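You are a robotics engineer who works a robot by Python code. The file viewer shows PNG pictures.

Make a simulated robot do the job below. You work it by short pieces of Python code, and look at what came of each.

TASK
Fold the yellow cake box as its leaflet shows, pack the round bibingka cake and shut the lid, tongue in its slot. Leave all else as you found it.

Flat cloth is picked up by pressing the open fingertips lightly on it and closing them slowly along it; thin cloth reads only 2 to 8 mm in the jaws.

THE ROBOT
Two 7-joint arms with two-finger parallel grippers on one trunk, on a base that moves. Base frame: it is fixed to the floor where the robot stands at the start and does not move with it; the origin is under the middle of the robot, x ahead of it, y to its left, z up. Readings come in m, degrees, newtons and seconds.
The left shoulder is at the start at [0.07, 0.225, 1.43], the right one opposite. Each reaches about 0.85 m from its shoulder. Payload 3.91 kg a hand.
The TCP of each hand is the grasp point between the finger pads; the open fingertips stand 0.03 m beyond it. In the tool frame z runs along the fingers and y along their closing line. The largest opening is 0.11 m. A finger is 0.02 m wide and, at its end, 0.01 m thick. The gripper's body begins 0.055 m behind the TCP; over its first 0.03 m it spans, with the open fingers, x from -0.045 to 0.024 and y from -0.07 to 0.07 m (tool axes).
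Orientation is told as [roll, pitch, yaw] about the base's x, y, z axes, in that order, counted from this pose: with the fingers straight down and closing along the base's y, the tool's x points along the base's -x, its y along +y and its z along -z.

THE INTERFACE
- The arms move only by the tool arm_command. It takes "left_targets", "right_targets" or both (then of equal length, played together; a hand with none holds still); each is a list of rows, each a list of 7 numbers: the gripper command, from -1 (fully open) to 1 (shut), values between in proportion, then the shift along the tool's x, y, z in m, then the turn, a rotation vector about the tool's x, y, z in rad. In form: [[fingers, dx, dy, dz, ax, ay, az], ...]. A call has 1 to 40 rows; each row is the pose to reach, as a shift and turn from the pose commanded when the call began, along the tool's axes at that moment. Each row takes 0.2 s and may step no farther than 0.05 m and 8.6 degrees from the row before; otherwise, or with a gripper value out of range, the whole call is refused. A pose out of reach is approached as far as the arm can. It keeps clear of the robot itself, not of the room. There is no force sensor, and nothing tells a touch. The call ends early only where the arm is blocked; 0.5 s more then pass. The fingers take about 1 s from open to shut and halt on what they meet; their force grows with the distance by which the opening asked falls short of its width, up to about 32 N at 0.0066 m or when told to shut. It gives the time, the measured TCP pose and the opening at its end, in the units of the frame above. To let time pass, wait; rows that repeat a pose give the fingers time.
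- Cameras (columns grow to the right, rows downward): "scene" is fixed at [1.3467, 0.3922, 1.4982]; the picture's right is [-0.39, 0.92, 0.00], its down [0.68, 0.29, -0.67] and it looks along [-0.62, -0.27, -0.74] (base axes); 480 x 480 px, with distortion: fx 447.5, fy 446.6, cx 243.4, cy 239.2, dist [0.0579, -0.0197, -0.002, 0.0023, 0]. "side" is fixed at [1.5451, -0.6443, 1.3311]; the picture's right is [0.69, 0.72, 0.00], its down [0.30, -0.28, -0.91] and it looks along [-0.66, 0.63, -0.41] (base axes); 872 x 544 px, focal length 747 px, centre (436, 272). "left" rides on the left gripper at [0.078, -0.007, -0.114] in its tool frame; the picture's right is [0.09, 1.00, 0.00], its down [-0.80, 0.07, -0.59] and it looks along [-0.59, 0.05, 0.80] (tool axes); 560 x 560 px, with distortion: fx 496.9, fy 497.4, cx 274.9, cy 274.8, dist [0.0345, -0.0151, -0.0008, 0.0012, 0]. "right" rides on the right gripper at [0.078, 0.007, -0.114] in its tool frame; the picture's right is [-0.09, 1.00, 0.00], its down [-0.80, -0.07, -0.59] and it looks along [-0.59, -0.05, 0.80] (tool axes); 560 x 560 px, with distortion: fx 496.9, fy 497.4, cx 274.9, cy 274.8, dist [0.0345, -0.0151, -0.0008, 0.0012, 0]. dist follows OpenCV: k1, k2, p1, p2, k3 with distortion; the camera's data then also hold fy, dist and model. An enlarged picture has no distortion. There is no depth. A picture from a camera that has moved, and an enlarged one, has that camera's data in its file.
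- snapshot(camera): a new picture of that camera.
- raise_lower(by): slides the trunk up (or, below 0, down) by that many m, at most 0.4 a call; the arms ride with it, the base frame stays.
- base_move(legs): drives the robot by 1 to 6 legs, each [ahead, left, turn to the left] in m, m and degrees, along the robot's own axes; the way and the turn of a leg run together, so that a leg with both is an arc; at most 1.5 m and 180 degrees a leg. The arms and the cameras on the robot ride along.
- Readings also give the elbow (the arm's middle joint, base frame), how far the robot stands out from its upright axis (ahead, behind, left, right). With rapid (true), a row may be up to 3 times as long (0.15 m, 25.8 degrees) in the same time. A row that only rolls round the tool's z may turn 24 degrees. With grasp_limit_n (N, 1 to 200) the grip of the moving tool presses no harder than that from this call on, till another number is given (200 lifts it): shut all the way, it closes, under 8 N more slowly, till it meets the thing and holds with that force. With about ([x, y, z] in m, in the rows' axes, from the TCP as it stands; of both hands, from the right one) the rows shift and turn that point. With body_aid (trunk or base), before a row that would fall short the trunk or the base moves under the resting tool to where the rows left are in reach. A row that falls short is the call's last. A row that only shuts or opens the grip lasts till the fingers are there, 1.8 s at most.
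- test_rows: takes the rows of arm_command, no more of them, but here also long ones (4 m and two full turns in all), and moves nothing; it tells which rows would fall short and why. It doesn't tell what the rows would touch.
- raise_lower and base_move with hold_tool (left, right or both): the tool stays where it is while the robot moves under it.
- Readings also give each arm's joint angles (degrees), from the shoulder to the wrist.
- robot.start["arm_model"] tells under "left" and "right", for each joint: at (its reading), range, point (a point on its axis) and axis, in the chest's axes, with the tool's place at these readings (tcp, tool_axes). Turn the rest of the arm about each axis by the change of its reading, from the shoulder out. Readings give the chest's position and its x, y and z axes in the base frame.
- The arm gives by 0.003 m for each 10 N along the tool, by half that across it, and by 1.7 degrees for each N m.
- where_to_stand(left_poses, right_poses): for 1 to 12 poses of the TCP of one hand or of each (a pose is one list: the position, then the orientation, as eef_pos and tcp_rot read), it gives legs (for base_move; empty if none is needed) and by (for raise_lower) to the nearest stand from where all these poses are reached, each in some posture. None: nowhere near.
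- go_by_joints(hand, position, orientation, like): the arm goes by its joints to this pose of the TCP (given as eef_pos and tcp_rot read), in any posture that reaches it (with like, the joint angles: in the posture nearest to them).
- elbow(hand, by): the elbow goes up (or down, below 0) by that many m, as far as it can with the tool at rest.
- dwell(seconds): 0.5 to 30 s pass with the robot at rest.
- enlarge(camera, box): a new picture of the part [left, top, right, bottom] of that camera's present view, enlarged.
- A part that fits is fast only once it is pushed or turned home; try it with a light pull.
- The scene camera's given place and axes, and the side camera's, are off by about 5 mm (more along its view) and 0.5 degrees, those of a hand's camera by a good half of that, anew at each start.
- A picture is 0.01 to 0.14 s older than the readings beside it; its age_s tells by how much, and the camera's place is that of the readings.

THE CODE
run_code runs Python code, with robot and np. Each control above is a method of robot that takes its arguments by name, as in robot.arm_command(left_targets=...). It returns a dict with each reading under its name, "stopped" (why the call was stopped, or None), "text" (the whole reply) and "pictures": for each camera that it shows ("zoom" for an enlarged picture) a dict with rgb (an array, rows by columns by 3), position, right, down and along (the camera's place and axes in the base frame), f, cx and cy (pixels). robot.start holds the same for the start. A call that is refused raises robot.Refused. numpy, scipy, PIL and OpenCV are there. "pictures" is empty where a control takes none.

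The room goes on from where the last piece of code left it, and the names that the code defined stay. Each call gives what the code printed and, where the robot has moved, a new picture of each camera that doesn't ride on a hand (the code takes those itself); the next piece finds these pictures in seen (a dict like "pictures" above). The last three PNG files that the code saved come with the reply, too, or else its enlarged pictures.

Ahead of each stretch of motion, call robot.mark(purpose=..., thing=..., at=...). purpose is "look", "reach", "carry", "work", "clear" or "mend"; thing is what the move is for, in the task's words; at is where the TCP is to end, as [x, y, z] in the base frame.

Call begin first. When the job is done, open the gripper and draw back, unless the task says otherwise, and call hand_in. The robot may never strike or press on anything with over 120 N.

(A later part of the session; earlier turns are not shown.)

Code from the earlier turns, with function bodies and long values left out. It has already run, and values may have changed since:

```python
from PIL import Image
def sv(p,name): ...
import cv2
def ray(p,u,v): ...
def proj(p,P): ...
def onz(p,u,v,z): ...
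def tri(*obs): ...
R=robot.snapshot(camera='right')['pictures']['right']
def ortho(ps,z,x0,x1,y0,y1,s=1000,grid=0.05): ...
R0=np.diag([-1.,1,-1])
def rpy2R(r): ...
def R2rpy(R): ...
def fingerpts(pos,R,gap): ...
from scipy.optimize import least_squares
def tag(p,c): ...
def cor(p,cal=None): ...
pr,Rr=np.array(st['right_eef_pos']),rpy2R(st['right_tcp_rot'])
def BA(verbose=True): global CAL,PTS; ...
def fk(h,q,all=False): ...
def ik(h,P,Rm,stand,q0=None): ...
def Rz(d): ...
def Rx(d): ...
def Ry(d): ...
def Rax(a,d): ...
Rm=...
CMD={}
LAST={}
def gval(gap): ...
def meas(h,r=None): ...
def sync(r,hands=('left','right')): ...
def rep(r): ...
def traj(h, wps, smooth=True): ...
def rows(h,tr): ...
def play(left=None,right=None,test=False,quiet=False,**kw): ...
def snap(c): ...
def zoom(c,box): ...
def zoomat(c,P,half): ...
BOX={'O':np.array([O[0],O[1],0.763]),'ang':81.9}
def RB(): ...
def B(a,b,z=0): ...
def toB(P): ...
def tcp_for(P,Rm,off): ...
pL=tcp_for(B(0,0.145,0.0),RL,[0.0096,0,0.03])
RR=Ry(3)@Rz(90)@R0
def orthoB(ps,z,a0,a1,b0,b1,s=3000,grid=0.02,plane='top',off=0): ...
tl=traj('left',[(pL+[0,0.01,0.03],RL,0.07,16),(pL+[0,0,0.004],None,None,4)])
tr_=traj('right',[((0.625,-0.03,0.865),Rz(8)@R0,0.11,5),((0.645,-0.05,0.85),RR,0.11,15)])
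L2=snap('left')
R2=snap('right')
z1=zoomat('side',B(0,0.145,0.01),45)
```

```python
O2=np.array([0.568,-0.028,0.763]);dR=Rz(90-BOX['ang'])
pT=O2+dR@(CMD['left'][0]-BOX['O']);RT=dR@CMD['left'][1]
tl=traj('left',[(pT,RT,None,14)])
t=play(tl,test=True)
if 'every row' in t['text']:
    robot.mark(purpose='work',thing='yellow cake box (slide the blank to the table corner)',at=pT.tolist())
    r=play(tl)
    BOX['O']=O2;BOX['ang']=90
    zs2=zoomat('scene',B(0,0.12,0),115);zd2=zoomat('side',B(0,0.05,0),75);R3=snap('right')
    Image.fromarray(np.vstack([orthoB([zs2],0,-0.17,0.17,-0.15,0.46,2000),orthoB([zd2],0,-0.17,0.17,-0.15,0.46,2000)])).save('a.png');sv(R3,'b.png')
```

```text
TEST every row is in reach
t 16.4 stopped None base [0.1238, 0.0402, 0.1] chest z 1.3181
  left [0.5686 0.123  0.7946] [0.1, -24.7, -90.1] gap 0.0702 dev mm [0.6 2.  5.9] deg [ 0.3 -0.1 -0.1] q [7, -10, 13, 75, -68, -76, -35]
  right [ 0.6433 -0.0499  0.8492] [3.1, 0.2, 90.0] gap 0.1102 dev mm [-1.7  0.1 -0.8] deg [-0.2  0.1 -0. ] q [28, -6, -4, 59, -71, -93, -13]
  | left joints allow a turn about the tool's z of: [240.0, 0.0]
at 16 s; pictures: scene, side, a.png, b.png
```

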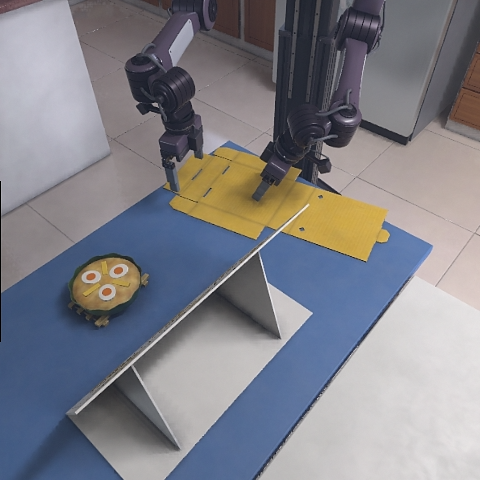

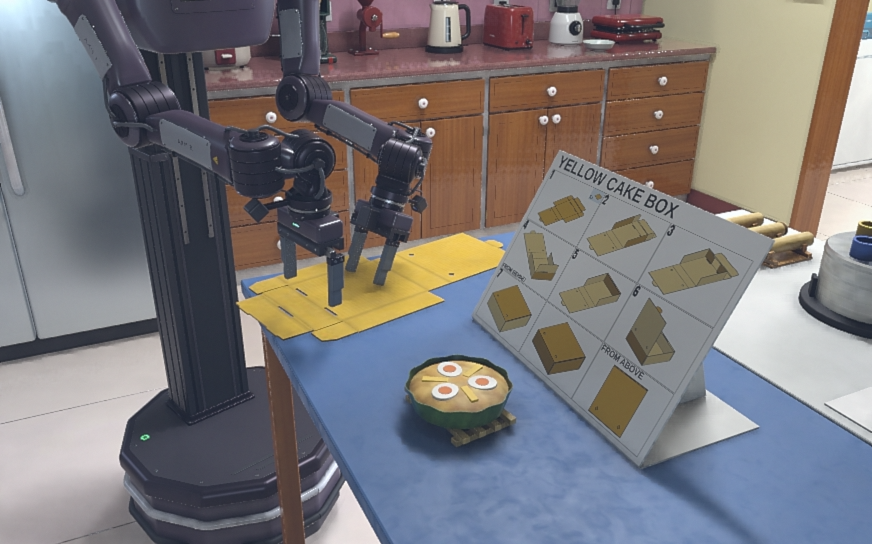

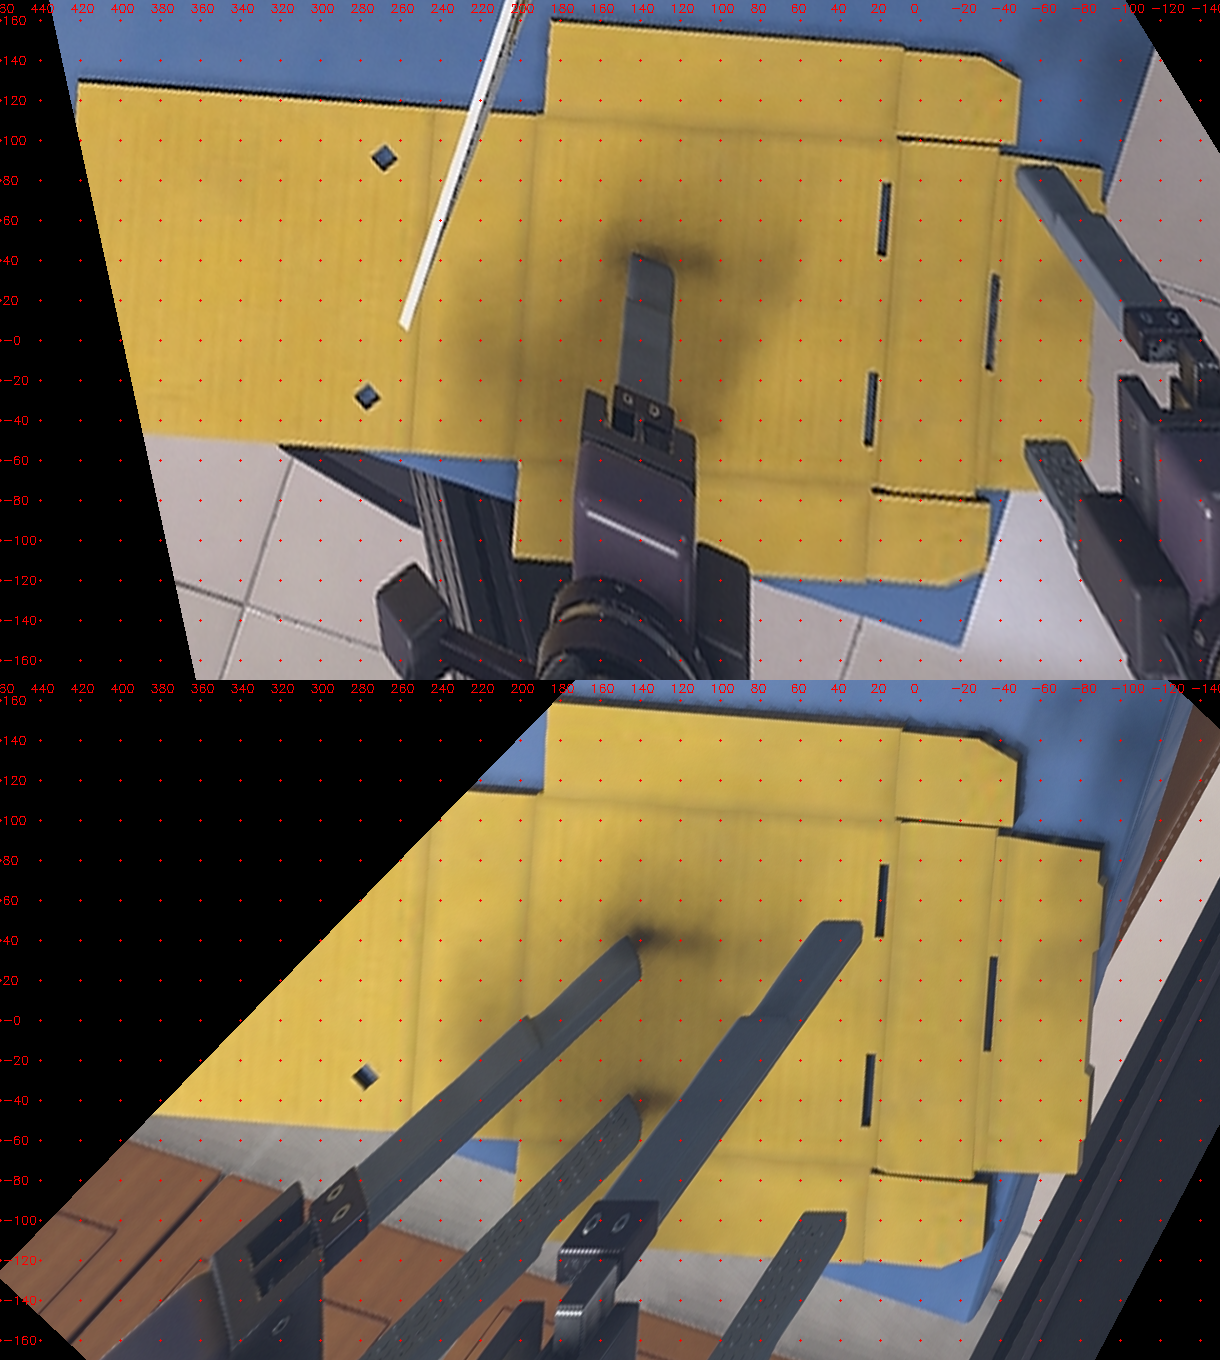

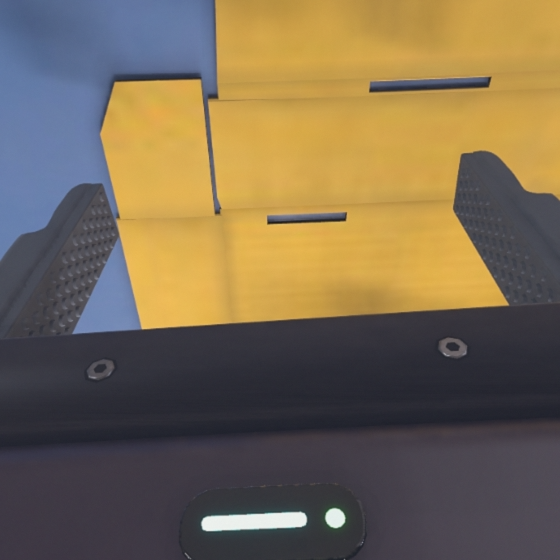

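```python
half=[(0,-0.103),(0.029,-0.103),(0.031,-0.106),(0.063,-0.106),(0.065,-0.103),(0.080,-0.103),(0.0835,-0.0515),(0.0875,-0.0515),(0.0875,0),(0.089,0),(0.089,-0.059),(0.122,-0.059),(0.132,-0.0395),(0.133,0),(0.133,0.1763),(0.087,0.1768),(0.086,0.18),(0.086,0.409),(0.021,0.409),(0.021,0.424),(0.012,0.4328),(0,0.4328)]
OUT=[half+[(-a,b) for a,b in half[::-1]]]
for a0,a1,b0,b1 in [(-0.024,0.024,-0.056,-0.052),(0.0295,0.0655,0.0015,0.006),(-0.0655,-0.0295,0.0015,0.006)]: OUT.append([(a0,b0),(a1,b0),(a1,b1),(a0,b1),(a0,b0)])
def draw(p,polys,col=(255,0,0),img=None):
    img=np.ascontiguousarray(p['rgb']).copy() if img is None else img
    for pl_ in polys:
        uv=proj(cor(p),np.array(pl_));cv2.polylines(img,[np.round(uv*16).astype(np.int32)],False,col,1,cv2.LINE_AA,4)
    return img
def flat(): return [[B(a,b,0) for a,b in o] for o in OUT]
def fitbox(obs,z=0.7628):
    P=np.array([onz(cor(p),*uv,z+(m[2] if len(m)>2 else 0))[:2] for p,uv,m in obs]);M=np.array([m[:2] for _,_,m in obs])
    def res(x): return (M@Rz(x[2]-90)[:2,:2].T+x[:2]-P).ravel()
    s=least_squares(res,[BOX['O'][0],BOX['O'][1],BOX['ang']]);print('fit',s.x,(s.fun*1000).round(1));return s.x
x=fitbox([(R3,(200,80),(0.089,-0.059)),(R3,(113,82),(0.122,-0.059)),(R3,(101,133),(0.132,-0.0395)),(R3,(119,219),(0.133,0)),(R3,(370,92),(0.024,-0.052)),(R3,(491,86),(-0.024,-0.052)),(R3,(267,224),(0.0655,0.006)),(R3,(347,220),(0.0295,0.006))])
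# the same from the fixed cameras' top views (a,b in mm of the trial frame)
M=np.array([(0.089,-0.059),(-0.089,-0.059),(0.133,0.1763),(-0.133,0.1763),(0.086,0.409),(-0.0594,0.2547),(0.0594,0.2547),(0.0475,0.00375),(-0.0475,0.00375)])
px=np.array([(1017,144),(990,504),(552,22),(513,557),(78,83),(368,397),(384,157),(884,219),(871,409)])
P=np.array([B(0.17-v/2000,0.46-u/2000)[:2] for u,v in px])
s=least_squares(lambda x:(M@Rz(x[2]-90)[:2,:2].T+x[:2]-P).ravel(),[0.58,-0.01,86]);print(s.x,(s.fun*1000).round(1))
BOX['O']=np.array([(x[0]+s.x[0])/2,(x[1]+s.x[1])/2,0.7628]);BOX['ang']=s.x[2]
Image.fromarray(np.hstack([draw(R3,flat()),np.pad(draw(zd2,flat()),((0,16),(0,0),(0,0)))])).save('a.png')
print(toB(meas('left')[0]+meas('left')[1]@[0.0096,0,0.03]))
```

```text
fit [ 0.5826 -0.0088 86.1571] [-0.7 -0.4 -0.4 -0.1  0.7  0.   0.7  0.3  0.1 -0.4 -0.2 -0.2 -0.6  0.4  0.4  0.4]
[ 0.5806 -0.0102 85.8206] [-0.9  1.   1.6  0.5 -0.9 -0.   1.3 -0.2 -0.3 -1.5  0.4  0.2 -1.1 -0.5 -0.2  0.1  0.   0.5]
[-0.0223  0.1274  0.0005]
at 16 s; pictures: a.png
```

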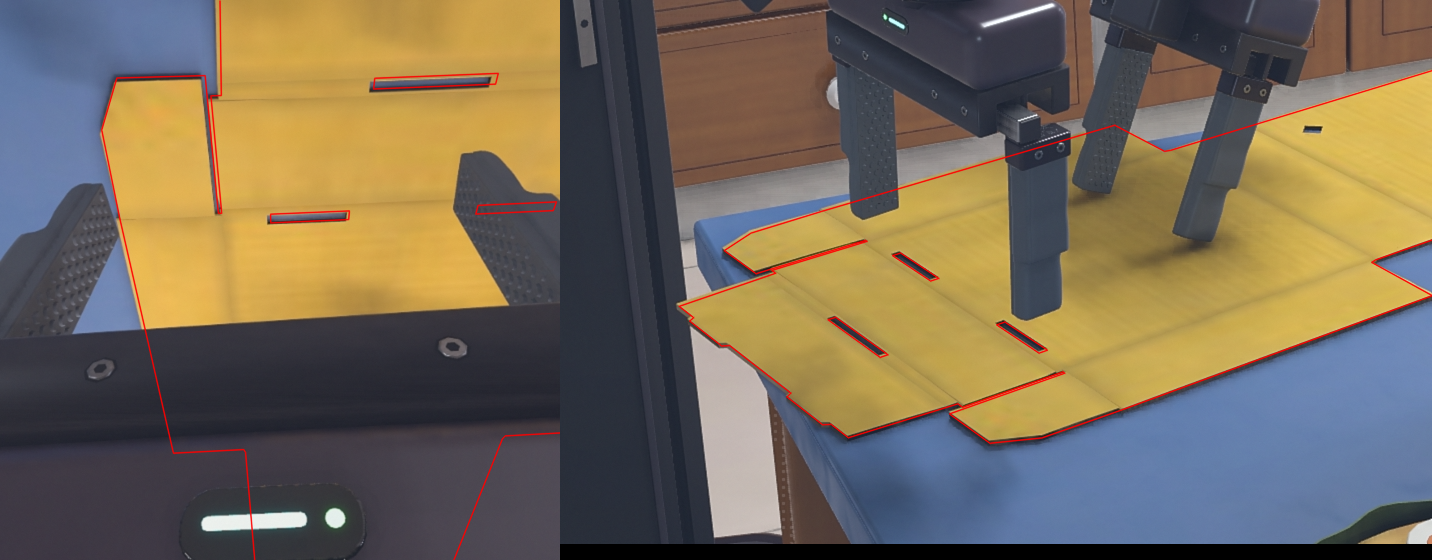

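```python
RL=RB()@Rx(-25)@Rz(-90)@R0
pL=tcp_for(B(0,0.148,0.0),RL,[0.0096,0,0.03])
offL=np.array([0,0,0.002])
tl=traj('left',[(CMD['left'][0]+[0.003,0.002,0.011],None,None,2),(pL+[0,0,0.004],RL,None,4),(pL-offL+[0,0,-0.005],None,None,3)])
RR=RB()@Ry(3)@Rz(90)@R0
pR=tcp_for(B(0.139,0.04,-0.0022),RR,[0,-0.055,0.03])
tr_=traj('right',[(pR+[0,-0.005,0.02],RR,0.11,7),(pR+[0,0,0.002],None,None,4)])
t=play(tl,tr_,test=True)
if 'every row' in t['text']:
    robot.mark(purpose='reach',thing='far side wall of the yellow cake box',at=pR.tolist())
    r=play(tl,tr_)
    def tip(h,s,x=0):
        p,Rm=meas(h);return toB(p+Rm@np.array([x,s*LAST['r'][h+'_finger_gap']/2,0.03]))
    print(tip('right',-1),tip('right',1),tip('left',1,0.0096),tip('left',-1,0.0096))
    z1=zoomat('side',B(0.11,0.04,0.01),45);sv(z1,'a.png');sv(draw2:=snap('right'),'b.png')
```

```text
TEST every row is in reach
t 19.6 stopped None base [0.1237, 0.0402, 0.1] chest z 1.3202
  left [0.5933 0.1403 0.7939] [0.0, -25.3, -94.2] gap 0.0704 dev mm [ 0.6 -1.8  6.9] deg [-0.3  0.  -0. ] q [15, -7, 16, 65, -72, -76, -36]
  right [0.6686 0.0243 0.7938] [2.8, 0.1, 85.6] gap 0.1102 dev mm [-1.3  0.2 -1.6] deg [-0.1 -0.2 -0.2] q [40, -7, -26, 36, -44, -72, -19]
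  | left joints allow a turn about the tool's z of: [230.0, -20.0]
  | right joints allow a turn about the tool's z of: [70.0, -180.0]
[ 0.1379  0.0398 -0.0017] [0.0278 0.0402 0.0037] [ 0.036   0.1461 -0.0001] [-0.0344  0.1461 -0.0001]
at 20 s; pictures: scene, side, a.png, b.png
```

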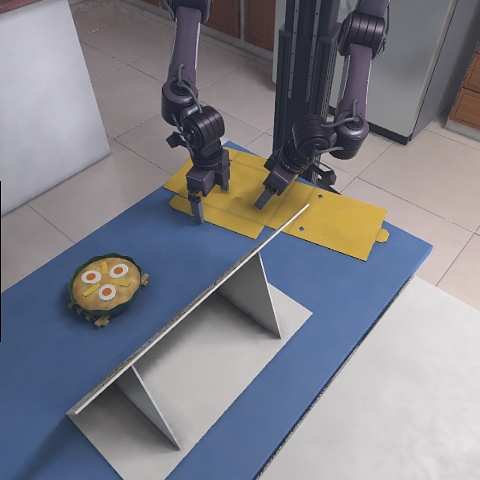

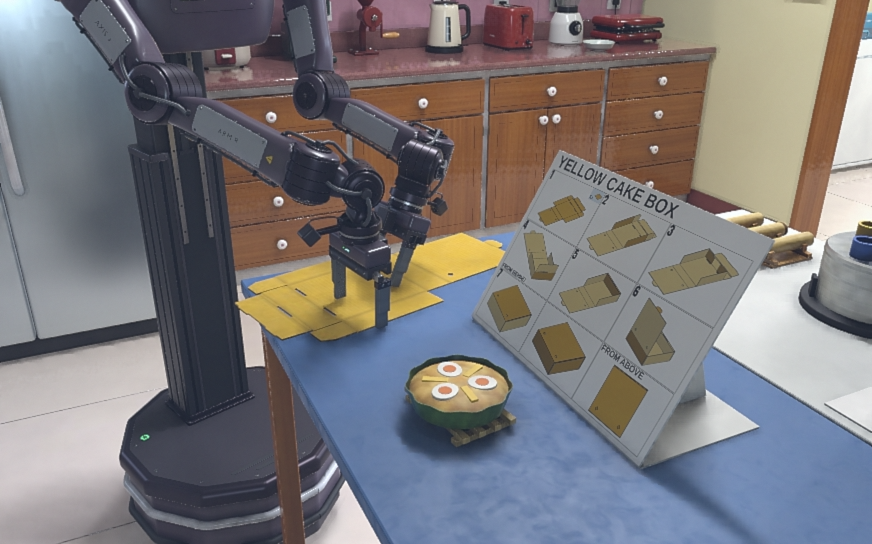

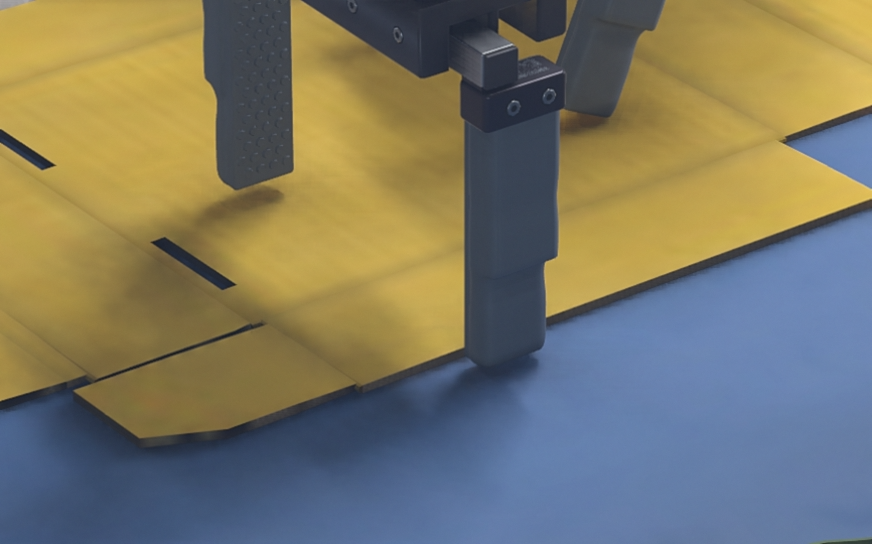

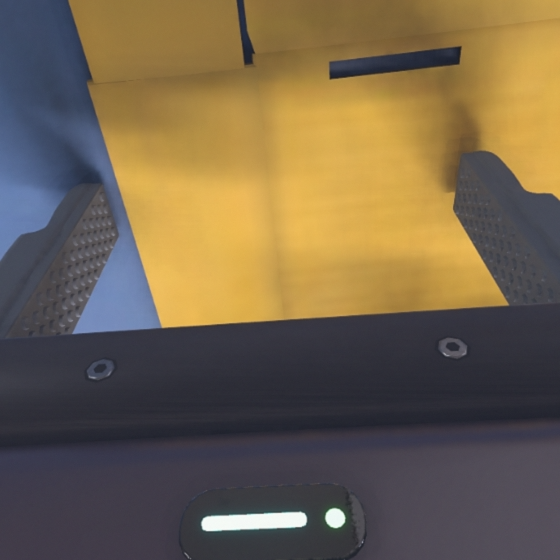

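```python
robot.mark(purpose='work',thing='far side wall of the yellow cake box',at=B(0.05,0.04,0.055).tolist())
p=CMD['right'][0].copy()
r=play(right=traj('right',[(p+[0,0,-0.0008],None,0.11,1),(None,None,0.06,1),(None,None,0.06,3)],smooth=False),grasp_limit_n=4)
print(tip('right',-1))
g=r['right_finger_gap']
if g>0.09:
    r=play(right=traj('right',[(p+[0,0,0.012],None,None,5)]))
    print(tip('right',-1))
z1=zoomat('side',B(0.11,0.04,0.01),45);sv(z1,'a.png');sv(snap('right'),'b.png')
```

```text
t 24.3 stopped None base [0.1238, 0.0402, 0.1] chest z 1.3202
  left [0.5932 0.1404 0.794 ] [0.0, -25.0, -94.4] gap 0.0704 dev mm [ 0.5 -1.7  7. ] deg [-0.  -0.  -0.2] q [15, -7, 16, 65, -72, -76, -37]
  right [0.6685 0.0234 0.7943] [2.7, 0.2, 85.8] gap 0.06 dev mm [-1.4 -0.7 -0.3] deg [-0.2 -0.3 -0. ] q [40, -7, -26, 36, -44, -72, -18]
  | right joints allow a turn about the tool's z of: [70.0, -180.0]
[0.1128 0.039  0.0001]
at 24 s; pictures: scene, side, a.png, b.png
```

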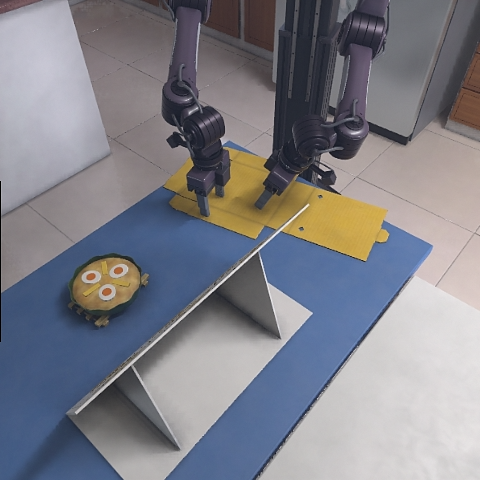

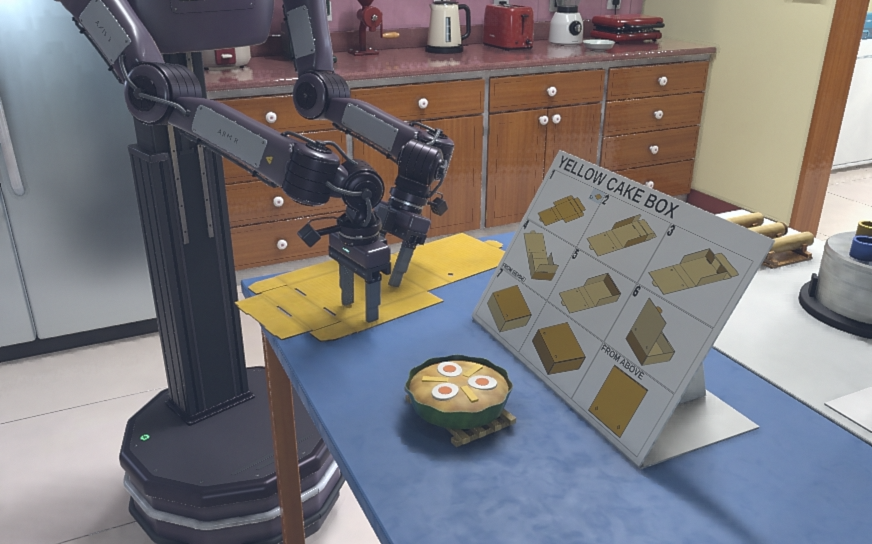

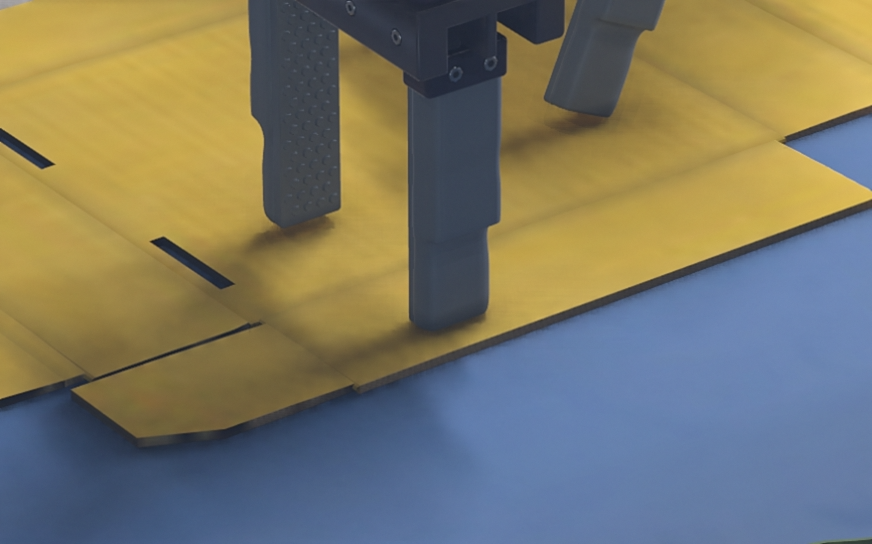

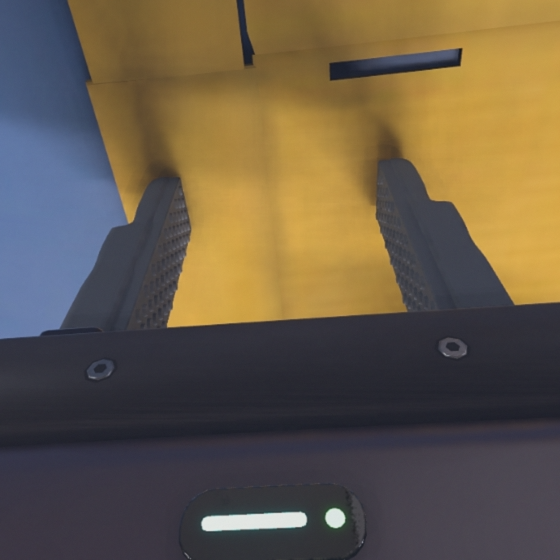

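```python
robot.mark(purpose='mend',thing='far side wall of the yellow cake box',at=pR.tolist())
offR=np.array([-0.0013,0,-0.0015])
RR=RB()@Ry(2.3)@Rz(90)@R0
pR=tcp_for(B(0.137,0.04,-0.0035),RR,[0,-0.055,0.03])
r=play(right=traj('right',[(pR-offR+[0,0,0.008],RR,0.08,1),(None,None,0.11,1),(None,None,0.11,3),(pR-offR,None,None,3)],smooth=False),grasp_limit_n=200)
print(tip('right',-1),tip('right',1))
zr=zoom('right',[50,130,190,270]);sv(zr,'b.png');z1=zoomat('side',B(0.13,0.04,0.0),20);sv(z1,'a.png')
```

```text
t 26.8 stopped None base [0.1238, 0.0402, 0.1] chest z 1.3202
  left [0.5932 0.1404 0.794 ] [0.0, -25.1, -94.4] gap 0.0704 dev mm [ 0.5 -1.7  7. ] deg [-0.1  0.  -0.2] q [15, -7, 16, 65, -72, -76, -36]
  right [0.6663 0.0246 0.7936] [2.4, -0.2, 85.8] gap 0.1098 dev mm [-2.5  0.3  0.6] deg [ 0.2  0.1 -0. ] q [39, -7, -27, 36, -44, -72, -18]
  | right joints allow a turn about the tool's z of: [70.0, -190.0]
[ 0.1356  0.0403 -0.0015] [0.0259 0.0403 0.0031]
at 27 s; pictures: scene, side, b.png, a.png
```

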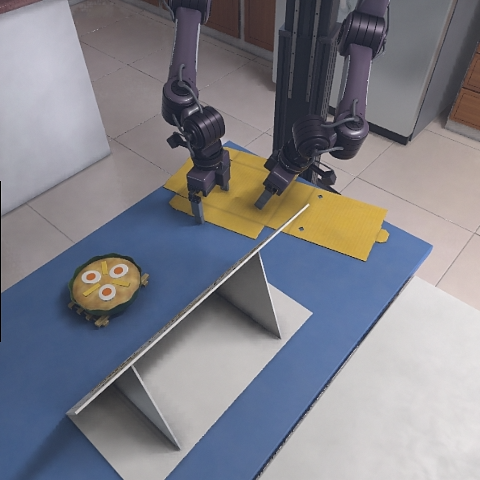

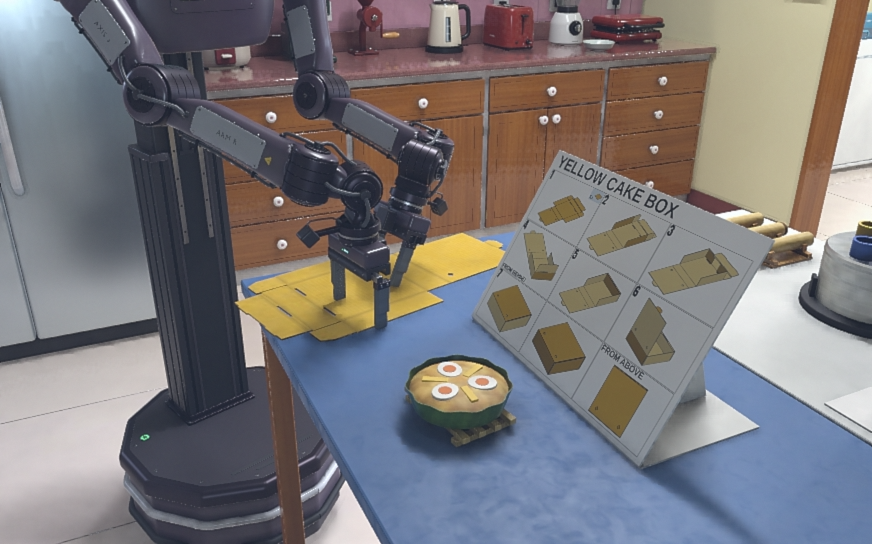

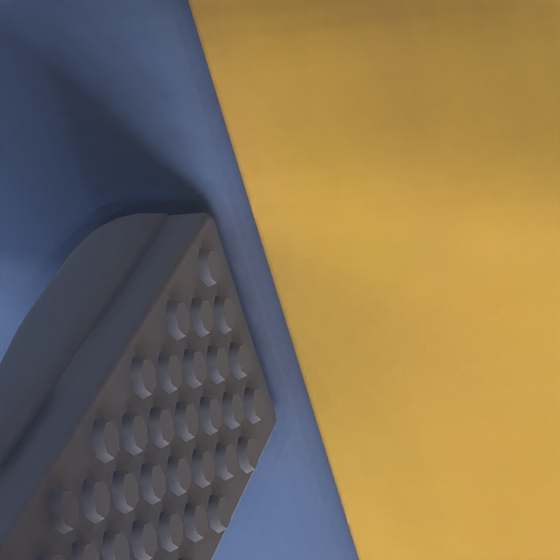

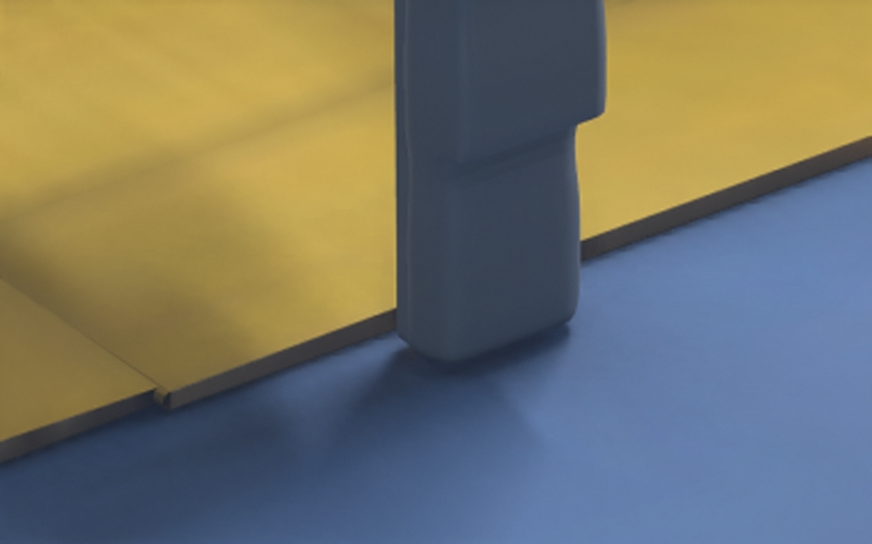

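```python
def edge_a(p,pts,z=0): return [toB(onz(cor(p),*uv,BOX['O'][2]+z)).round(4) for uv in pts]
print(edge_a(zr,[(254,214),(317,420)]),edge_a(zr,[(208,214),(275,420)],-0.0015))
robot.mark(purpose='work',thing='far side wall of the yellow cake box',at=B(0.05,0.04,0.055).tolist())
p=CMD['right'][0].copy();ea=RB()[:,0]
r=play(right=traj('right',[(p-0.002*ea+[0,0,0.0014],None,None,1),(p-0.0058*ea+[0,0,0.0014],None,None,3)],smooth=False))
print(tip('right',-1),tip('right',1))
zr=zoom('right',[50,130,190,270]);sv(zr,'b.png');z1=zoomat('side',B(0.13,0.04,0.0),20);sv(z1,'a.png')
```

```text
[array([0.1335, 0.0311, 0.    ]), array([0.1336, 0.0501, 0.    ])] [array([ 0.1376,  0.0314, -0.0015]), array([ 0.1376,  0.0506, -0.0015])]
t 27.9 stopped None base [0.1238, 0.0402, 0.1] chest z 1.3202
  left [0.5932 0.1404 0.794 ] [0.0, -25.1, -94.4] gap 0.0704 dev mm [ 0.5 -1.7  7. ] deg [-0.1  0.  -0.2] q [15, -7, 16, 65, -72, -76, -37]
  right [0.6621 0.0251 0.7954] [2.0, -0.1, 85.7] gap 0.1099 dev mm [-0.9  0.4  1. ] deg [ 0.1 -0.3 -0.1] q [38, -6, -26, 39, -46, -73, -17]
  | right joints allow a turn about the tool's z of: [70.0, -250.0]
[0.1316 0.0403 0.0007] [0.0218 0.0406 0.0045]
at 28 s; pictures: scene, side, b.png, a.png
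```

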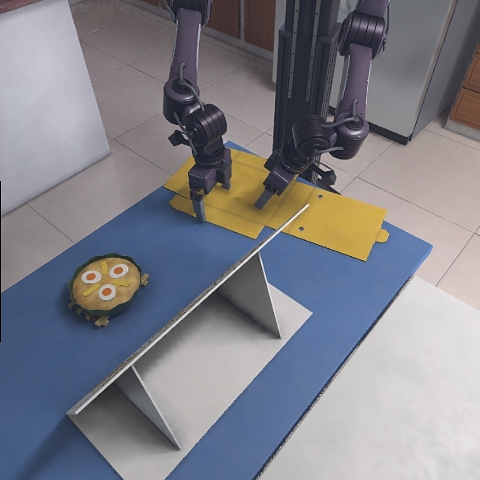

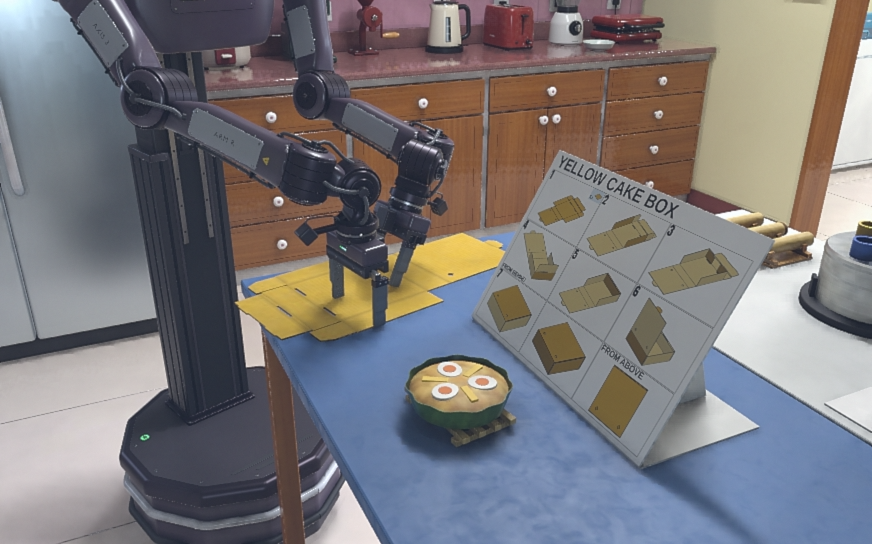

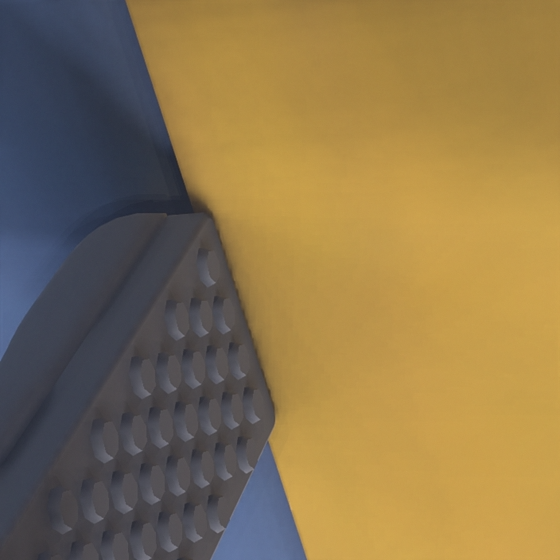

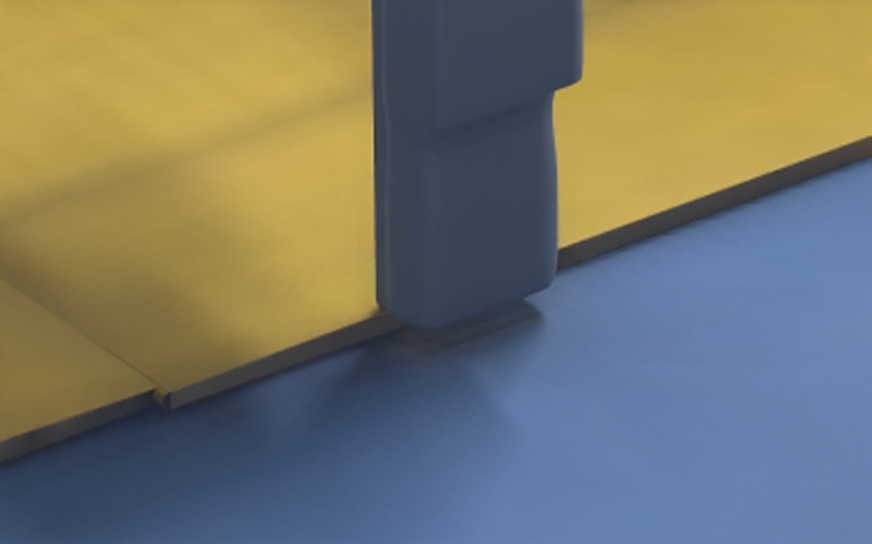

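```python
robot.mark(purpose='mend',thing='far side wall of the yellow cake box',at=pR.tolist())
p=CMD['right'][0].copy()
r=play(right=traj('right',[(p+0.004*ea,None,None,2)],smooth=False));print(tip('right',-1),tip('right',1))
r=play(right=traj('right',[(p+0.004*ea+[0,0,-0.005],None,None,3)],smooth=False));print(tip('right',-1),tip('right',1))
zr=zoom('right',[50,130,190,270]);sv(zr,'b.png');z1=zoomat('side',B(0.13,0.04,0.0),20);sv(z1,'a.png')
```

```text
t 28.6 stopped None base [0.1237, 0.0402, 0.1] chest z 1.3202
  left [0.5932 0.1404 0.794 ] [0.0, -25.1, -94.4] gap 0.0704 dev mm [ 0.5 -1.7  7. ] deg [-0.1  0.  -0.2] q [15, -7, 16, 65, -72, -76, -37]
  right [0.6636 0.023  0.7953] [2.2, -0.1, 85.8] gap 0.1096 dev mm [-3.4 -1.4  0.9] deg [ 0.1 -0.1 -0. ] q [38, -6, -26, 38, -45, -72, -17]
  | right joints allow a turn about the tool's z of: [70.0, -240.0]
[0.133  0.0384 0.0004] [0.0235 0.0385 0.0046]
t 29.6 stopped None base [0.1237, 0.0402, 0.1] chest z 1.3196
  left [0.5932 0.1404 0.794 ] [0.1, -25.0, -94.4] gap 0.0704 dev mm [ 0.5 -1.7  7. ] deg [-0.  -0.1 -0.2] q [15, -7, 16, 65, -72, -76, -37]
  right [0.6661 0.023  0.7928] [1.8, 0.0, 85.6] gap 0.1093 dev mm [-0.9 -1.4  3.4] deg [-0.  -0.5 -0.2] q [39, -6, -27, 37, -44, -71, -18]
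  | right joints allow a turn about the tool's z of: [70.0, -190.0]
[ 0.1356  0.0384 -0.0017] [0.0264 0.0388 0.0017]
at 30 s; pictures: scene, side, b.png, a.png
```

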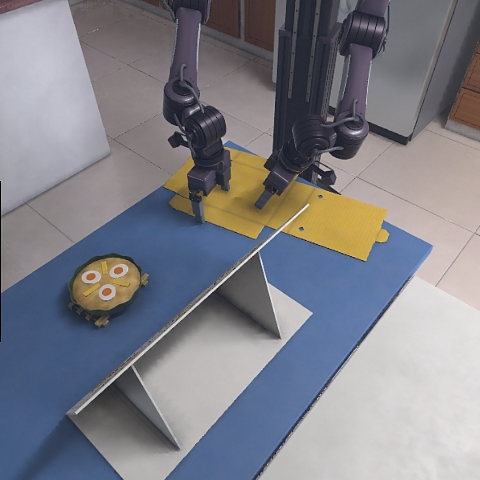

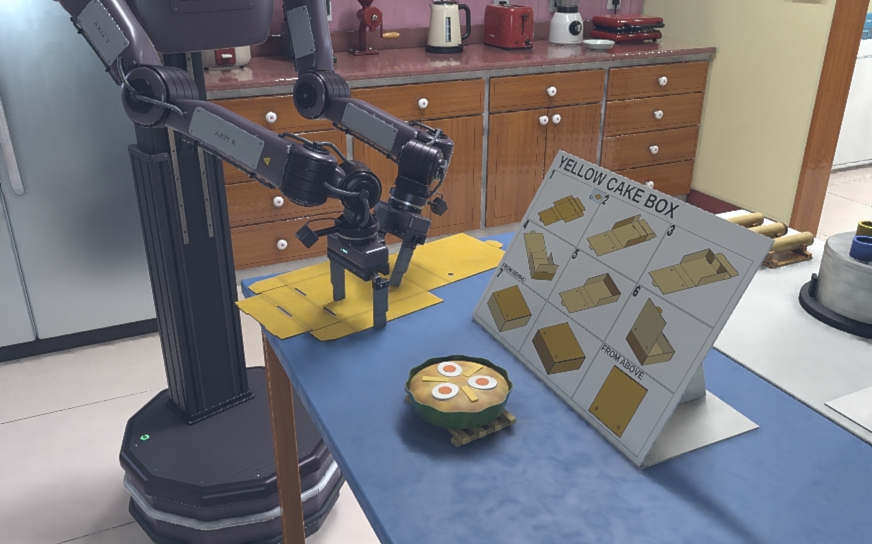

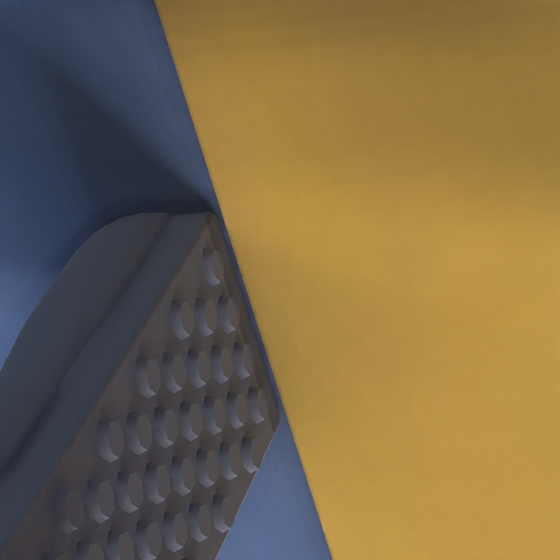

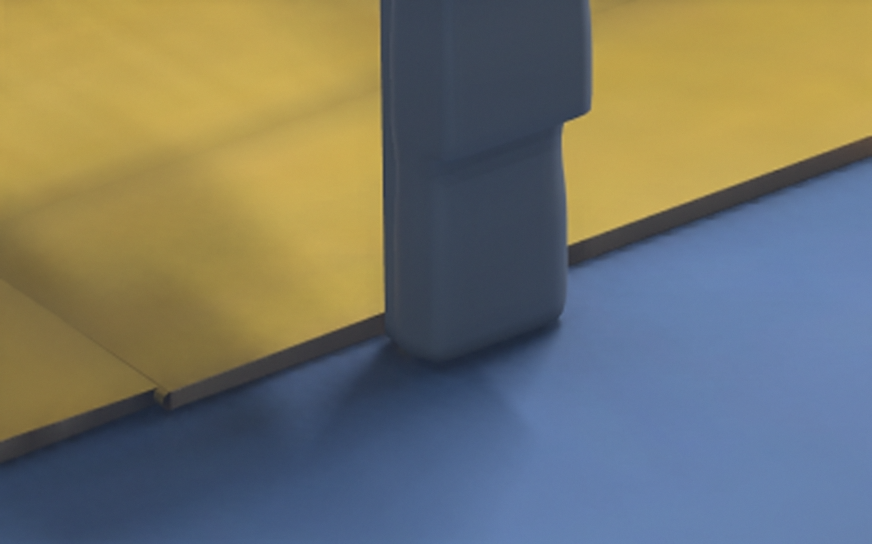

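```python
robot.mark(purpose='work',thing='far side wall of the yellow cake box',at=B(0.05,0.04,0.055).tolist())
p=CMD['right'][0].copy()
r=play(right=traj('right',[(p-0.003*ea,None,None,2),(p-0.0035*ea+[0,0,0.003],None,None,2),(p-0.006*ea+[0,0,0.014],None,None,4)],smooth=False));print(tip('right',-1),tip('right',1))
zr=zoom('right',[50,130,190,270]);sv(zr,'b.png');z1=zoomat('side',B(0.13,0.04,0.0),30);sv(z1,'a.png')
```

```text
t 31.7 stopped None base [0.1237, 0.0402, 0.1] chest z 1.3193
  left [0.593  0.1404 0.794 ] [0.0, -25.2, -94.7] gap 0.0704 dev mm [ 0.3 -1.7  7. ] deg [-0.2  0.  -0.5] q [15, -7, 16, 65, -72, -76, -37]
  right [0.6595 0.025  0.8045] [2.2, -0.1, 85.8] gap 0.1096 dev mm [-1.6  0.1  1.1] deg [ 0.1 -0.1 -0. ] q [36, -6, -25, 42, -48, -75, -15]
  | right joints allow a turn about the tool's z of: [70.0, -250.0]
[0.1288 0.0401 0.0096] [0.0193 0.0402 0.0138]
at 32 s; pictures: scene, side, b.png, a.png
```

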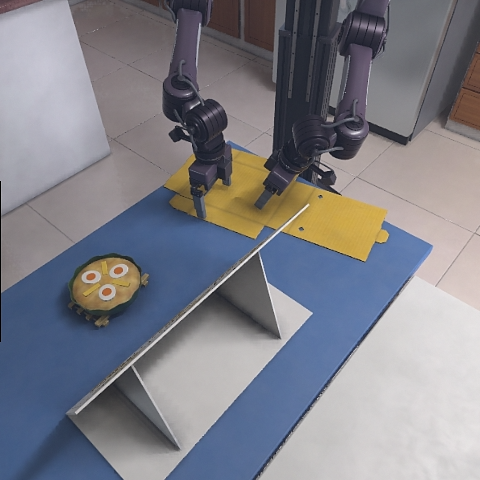

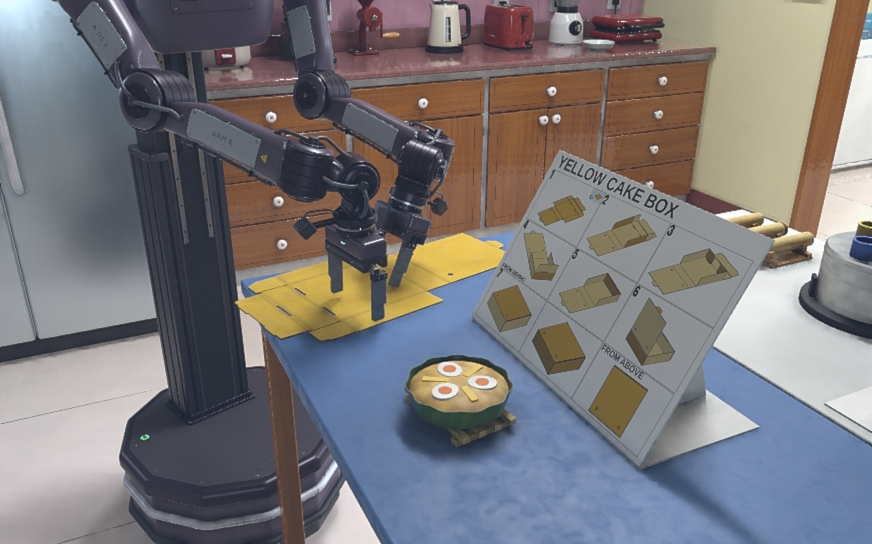

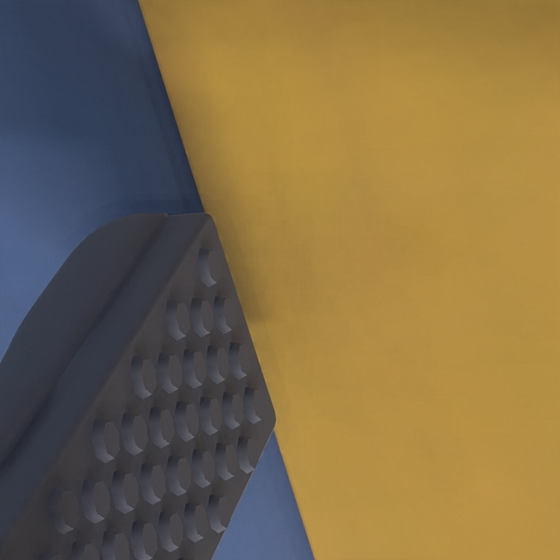

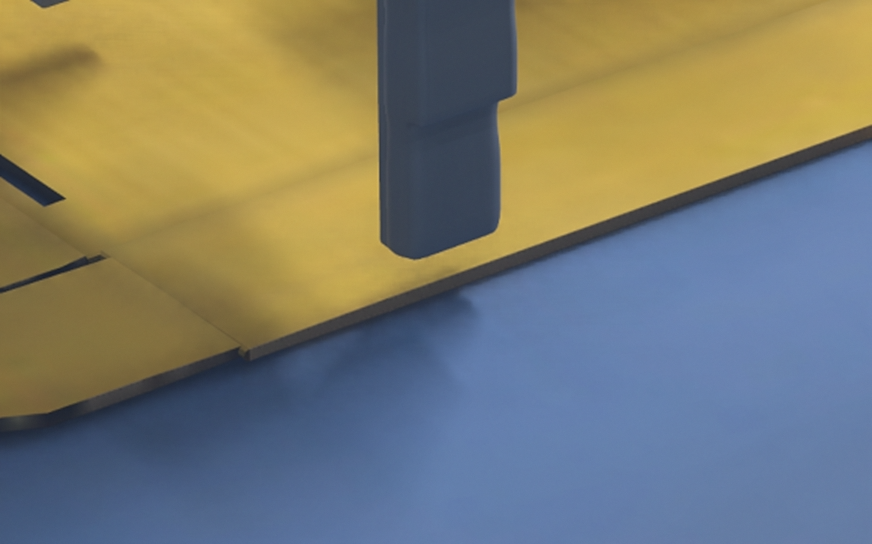

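```python
rs=robot.snapshot(camera='right');pc=tag(rs['pictures']['right'],'right')
print(rs['right_eef_pos'],rs['right_tcp_rot'],LAST['r']['right_eef_pos'])
p,Rm=meas('right',rs)
print(proj(cor(pc),[p+Rm@np.array([sx*0.0096,sy*0.055,0.03]) for sx,sy in[(1,-1),(-1,-1),(1,1),(-1,1)]]), 'seen (102,183.5),(118.7,235),(461,154),(453,210)')
print(Rm.T@(pc['position']-p))
TC=np.array([0.408,-0.048,0.7604]);e1=np.array([0.950,-0.312,0]);e2=np.array([0.312,0.950,0])
def bedge(a): # b of the table's right edge at a
    return -((B(a,0)-TC)@e2)/(RB()[:,1]@e2)
print([bedge(a).round(3) for a in(-0.133,0,0.133)])
eb=RB()[:,1];ea=RB()[:,0];ez=np.array([0,0,1.])
d=-0.175*eb-0.012*ea
pl0=CMD['left'][0].copy()
tl=traj('left',[(pl0+d*0.06+0.0012*ez,None,None,2),(pl0+d+0.0012*ez,None,None,9)])
RR=RB()@Ry(15)@Rz(90)@R0
pR=tcp_for(B(0.145,0.02,0.02)+d*0.93,RR,[0,-0.055,0.03])
tr_=traj('right',[(pR,RR,0.11,11)])
play(tl,tr_,test=True);
```

```text
Traceback (most recent call last):
  File "code25", line 2, in <module>
    print(rs['right_eef_pos'],rs['right_tcp_rot'],LAST['r']['right_eef_pos'])
          ~~^^^^^^^^^^^^^^^^^
KeyError: 'right_eef_pos'
at 32 s; pictures: none, as the robot has not moved
```

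```python
p,Rm=meas('right')
print(proj(cor(pc),[p+Rm@np.array([sx*0.0096,sy*0.055,0.03]) for sx,sy in[(1,-1),(-1,-1),(1,1),(-1,1)]]), 'seen (102,183.5),(118.7,235),(461,154),(453,210)')
print(Rm.T@(pc['position']-p), Rr.T@(R['position']-pr))
TC=np.array([0.408,-0.048,0.7604]);e1=np.array([0.950,-0.312,0]);e2=np.array([0.312,0.950,0])
def bedge(a): # b of the table's right edge at a
    return -((B(a,0)-TC)@e2)/(RB()[:,1]@e2)
print([bedge(a).round(3) for a in(-0.133,0,0.133)])
eb=RB()[:,1];ea=RB()[:,0];ez=np.array([0,0,1.])
d=-0.175*eb-0.012*ea
pl0=CMD['left'][0].copy()
tl=traj('left',[(pl0+d*0.06+0.0012*ez,None,None,2),(pl0+d+0.0012*ez,None,None,9)])
RR=RB()@Ry(15)@Rz(90)@R0
pR=tcp_for(B(0.145,0.02,0.02)+d*0.93,RR,[0,-0.055,0.03])
tr_=traj('right',[(pR,RR,0.11,11)])
play(tl,tr_,test=True);
```

```text
[[101.8801 182.7701]
 [118.8277 234.8023]
 [457.8844 152.792 ]
 [449.9781 208.9008]] seen (102,183.5),(118.7,235),(461,154),(453,210)
[ 0.079   0.0082 -0.1137] [ 0.079   0.0081 -0.1126]
[np.float64(-0.06), np.float64(-0.094), np.float64(-0.127)]
TEST every row is in reach
at 32 s; pictures: scene, side
```

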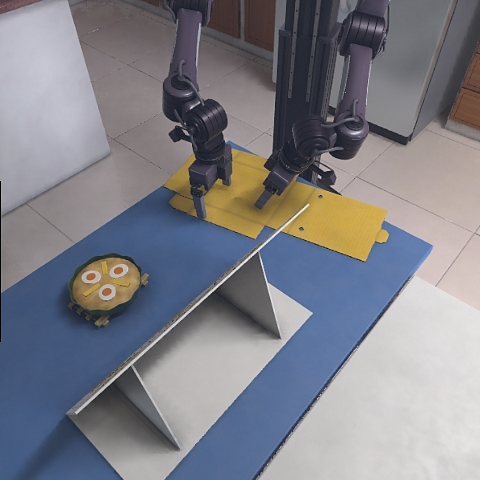

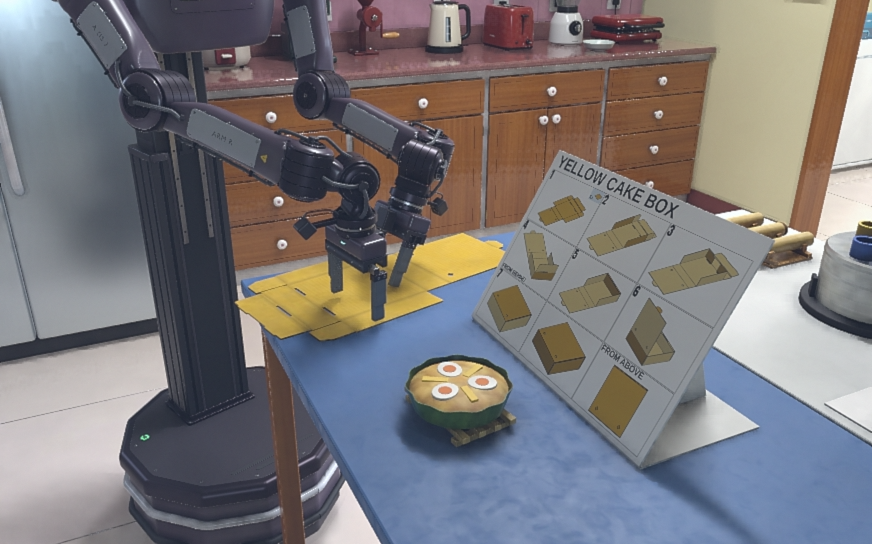

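```python
robot.mark(purpose='work',thing='yellow cake box (slide its front end over the table edge)',at=(pl0+d).tolist())
r=play(tl,tr_)
BOX['O']=BOX['O']+d
zs2=zoomat('scene',B(0,0.14,0),125);zd2=zoomat('side',B(0,0.08,0),85);R3=snap('right')
Image.fromarray(np.vstack([orthoB([zs2],0,-0.17,0.17,-0.15,0.46,2000),orthoB([zd2],0,-0.17,0.17,-0.15,0.46,2000)])).save('a.png');sv(R3,'b.png')
```

```text
t 34.2 stopped None base [0.1237, 0.0402, 0.1] chest z 1.3206
  left [ 0.5682 -0.0299  0.7946] [0.2, -24.8, -94.1] gap 0.0705 dev mm [0.3 1.7 6.4] deg [ 0.2 -0.2  0.2] q [16, -8, -19, 63, -54, -63, -22]
  right [ 0.6566 -0.1592  0.825 ] [14.8, 0.1, 85.6] gap 0.1096 dev mm [-2.8 -0.9 -1. ] deg [-0.1 -0.2 -0.2] q [40, 3, 5, 35, -71, -91, -20]
  | left joints allow a turn about the tool's z of: [250.0, 0.0]
  | right joints allow a turn about the tool's z of: [10.0, -170.0]
at 34 s; pictures: scene, side, a.png, b.png
```

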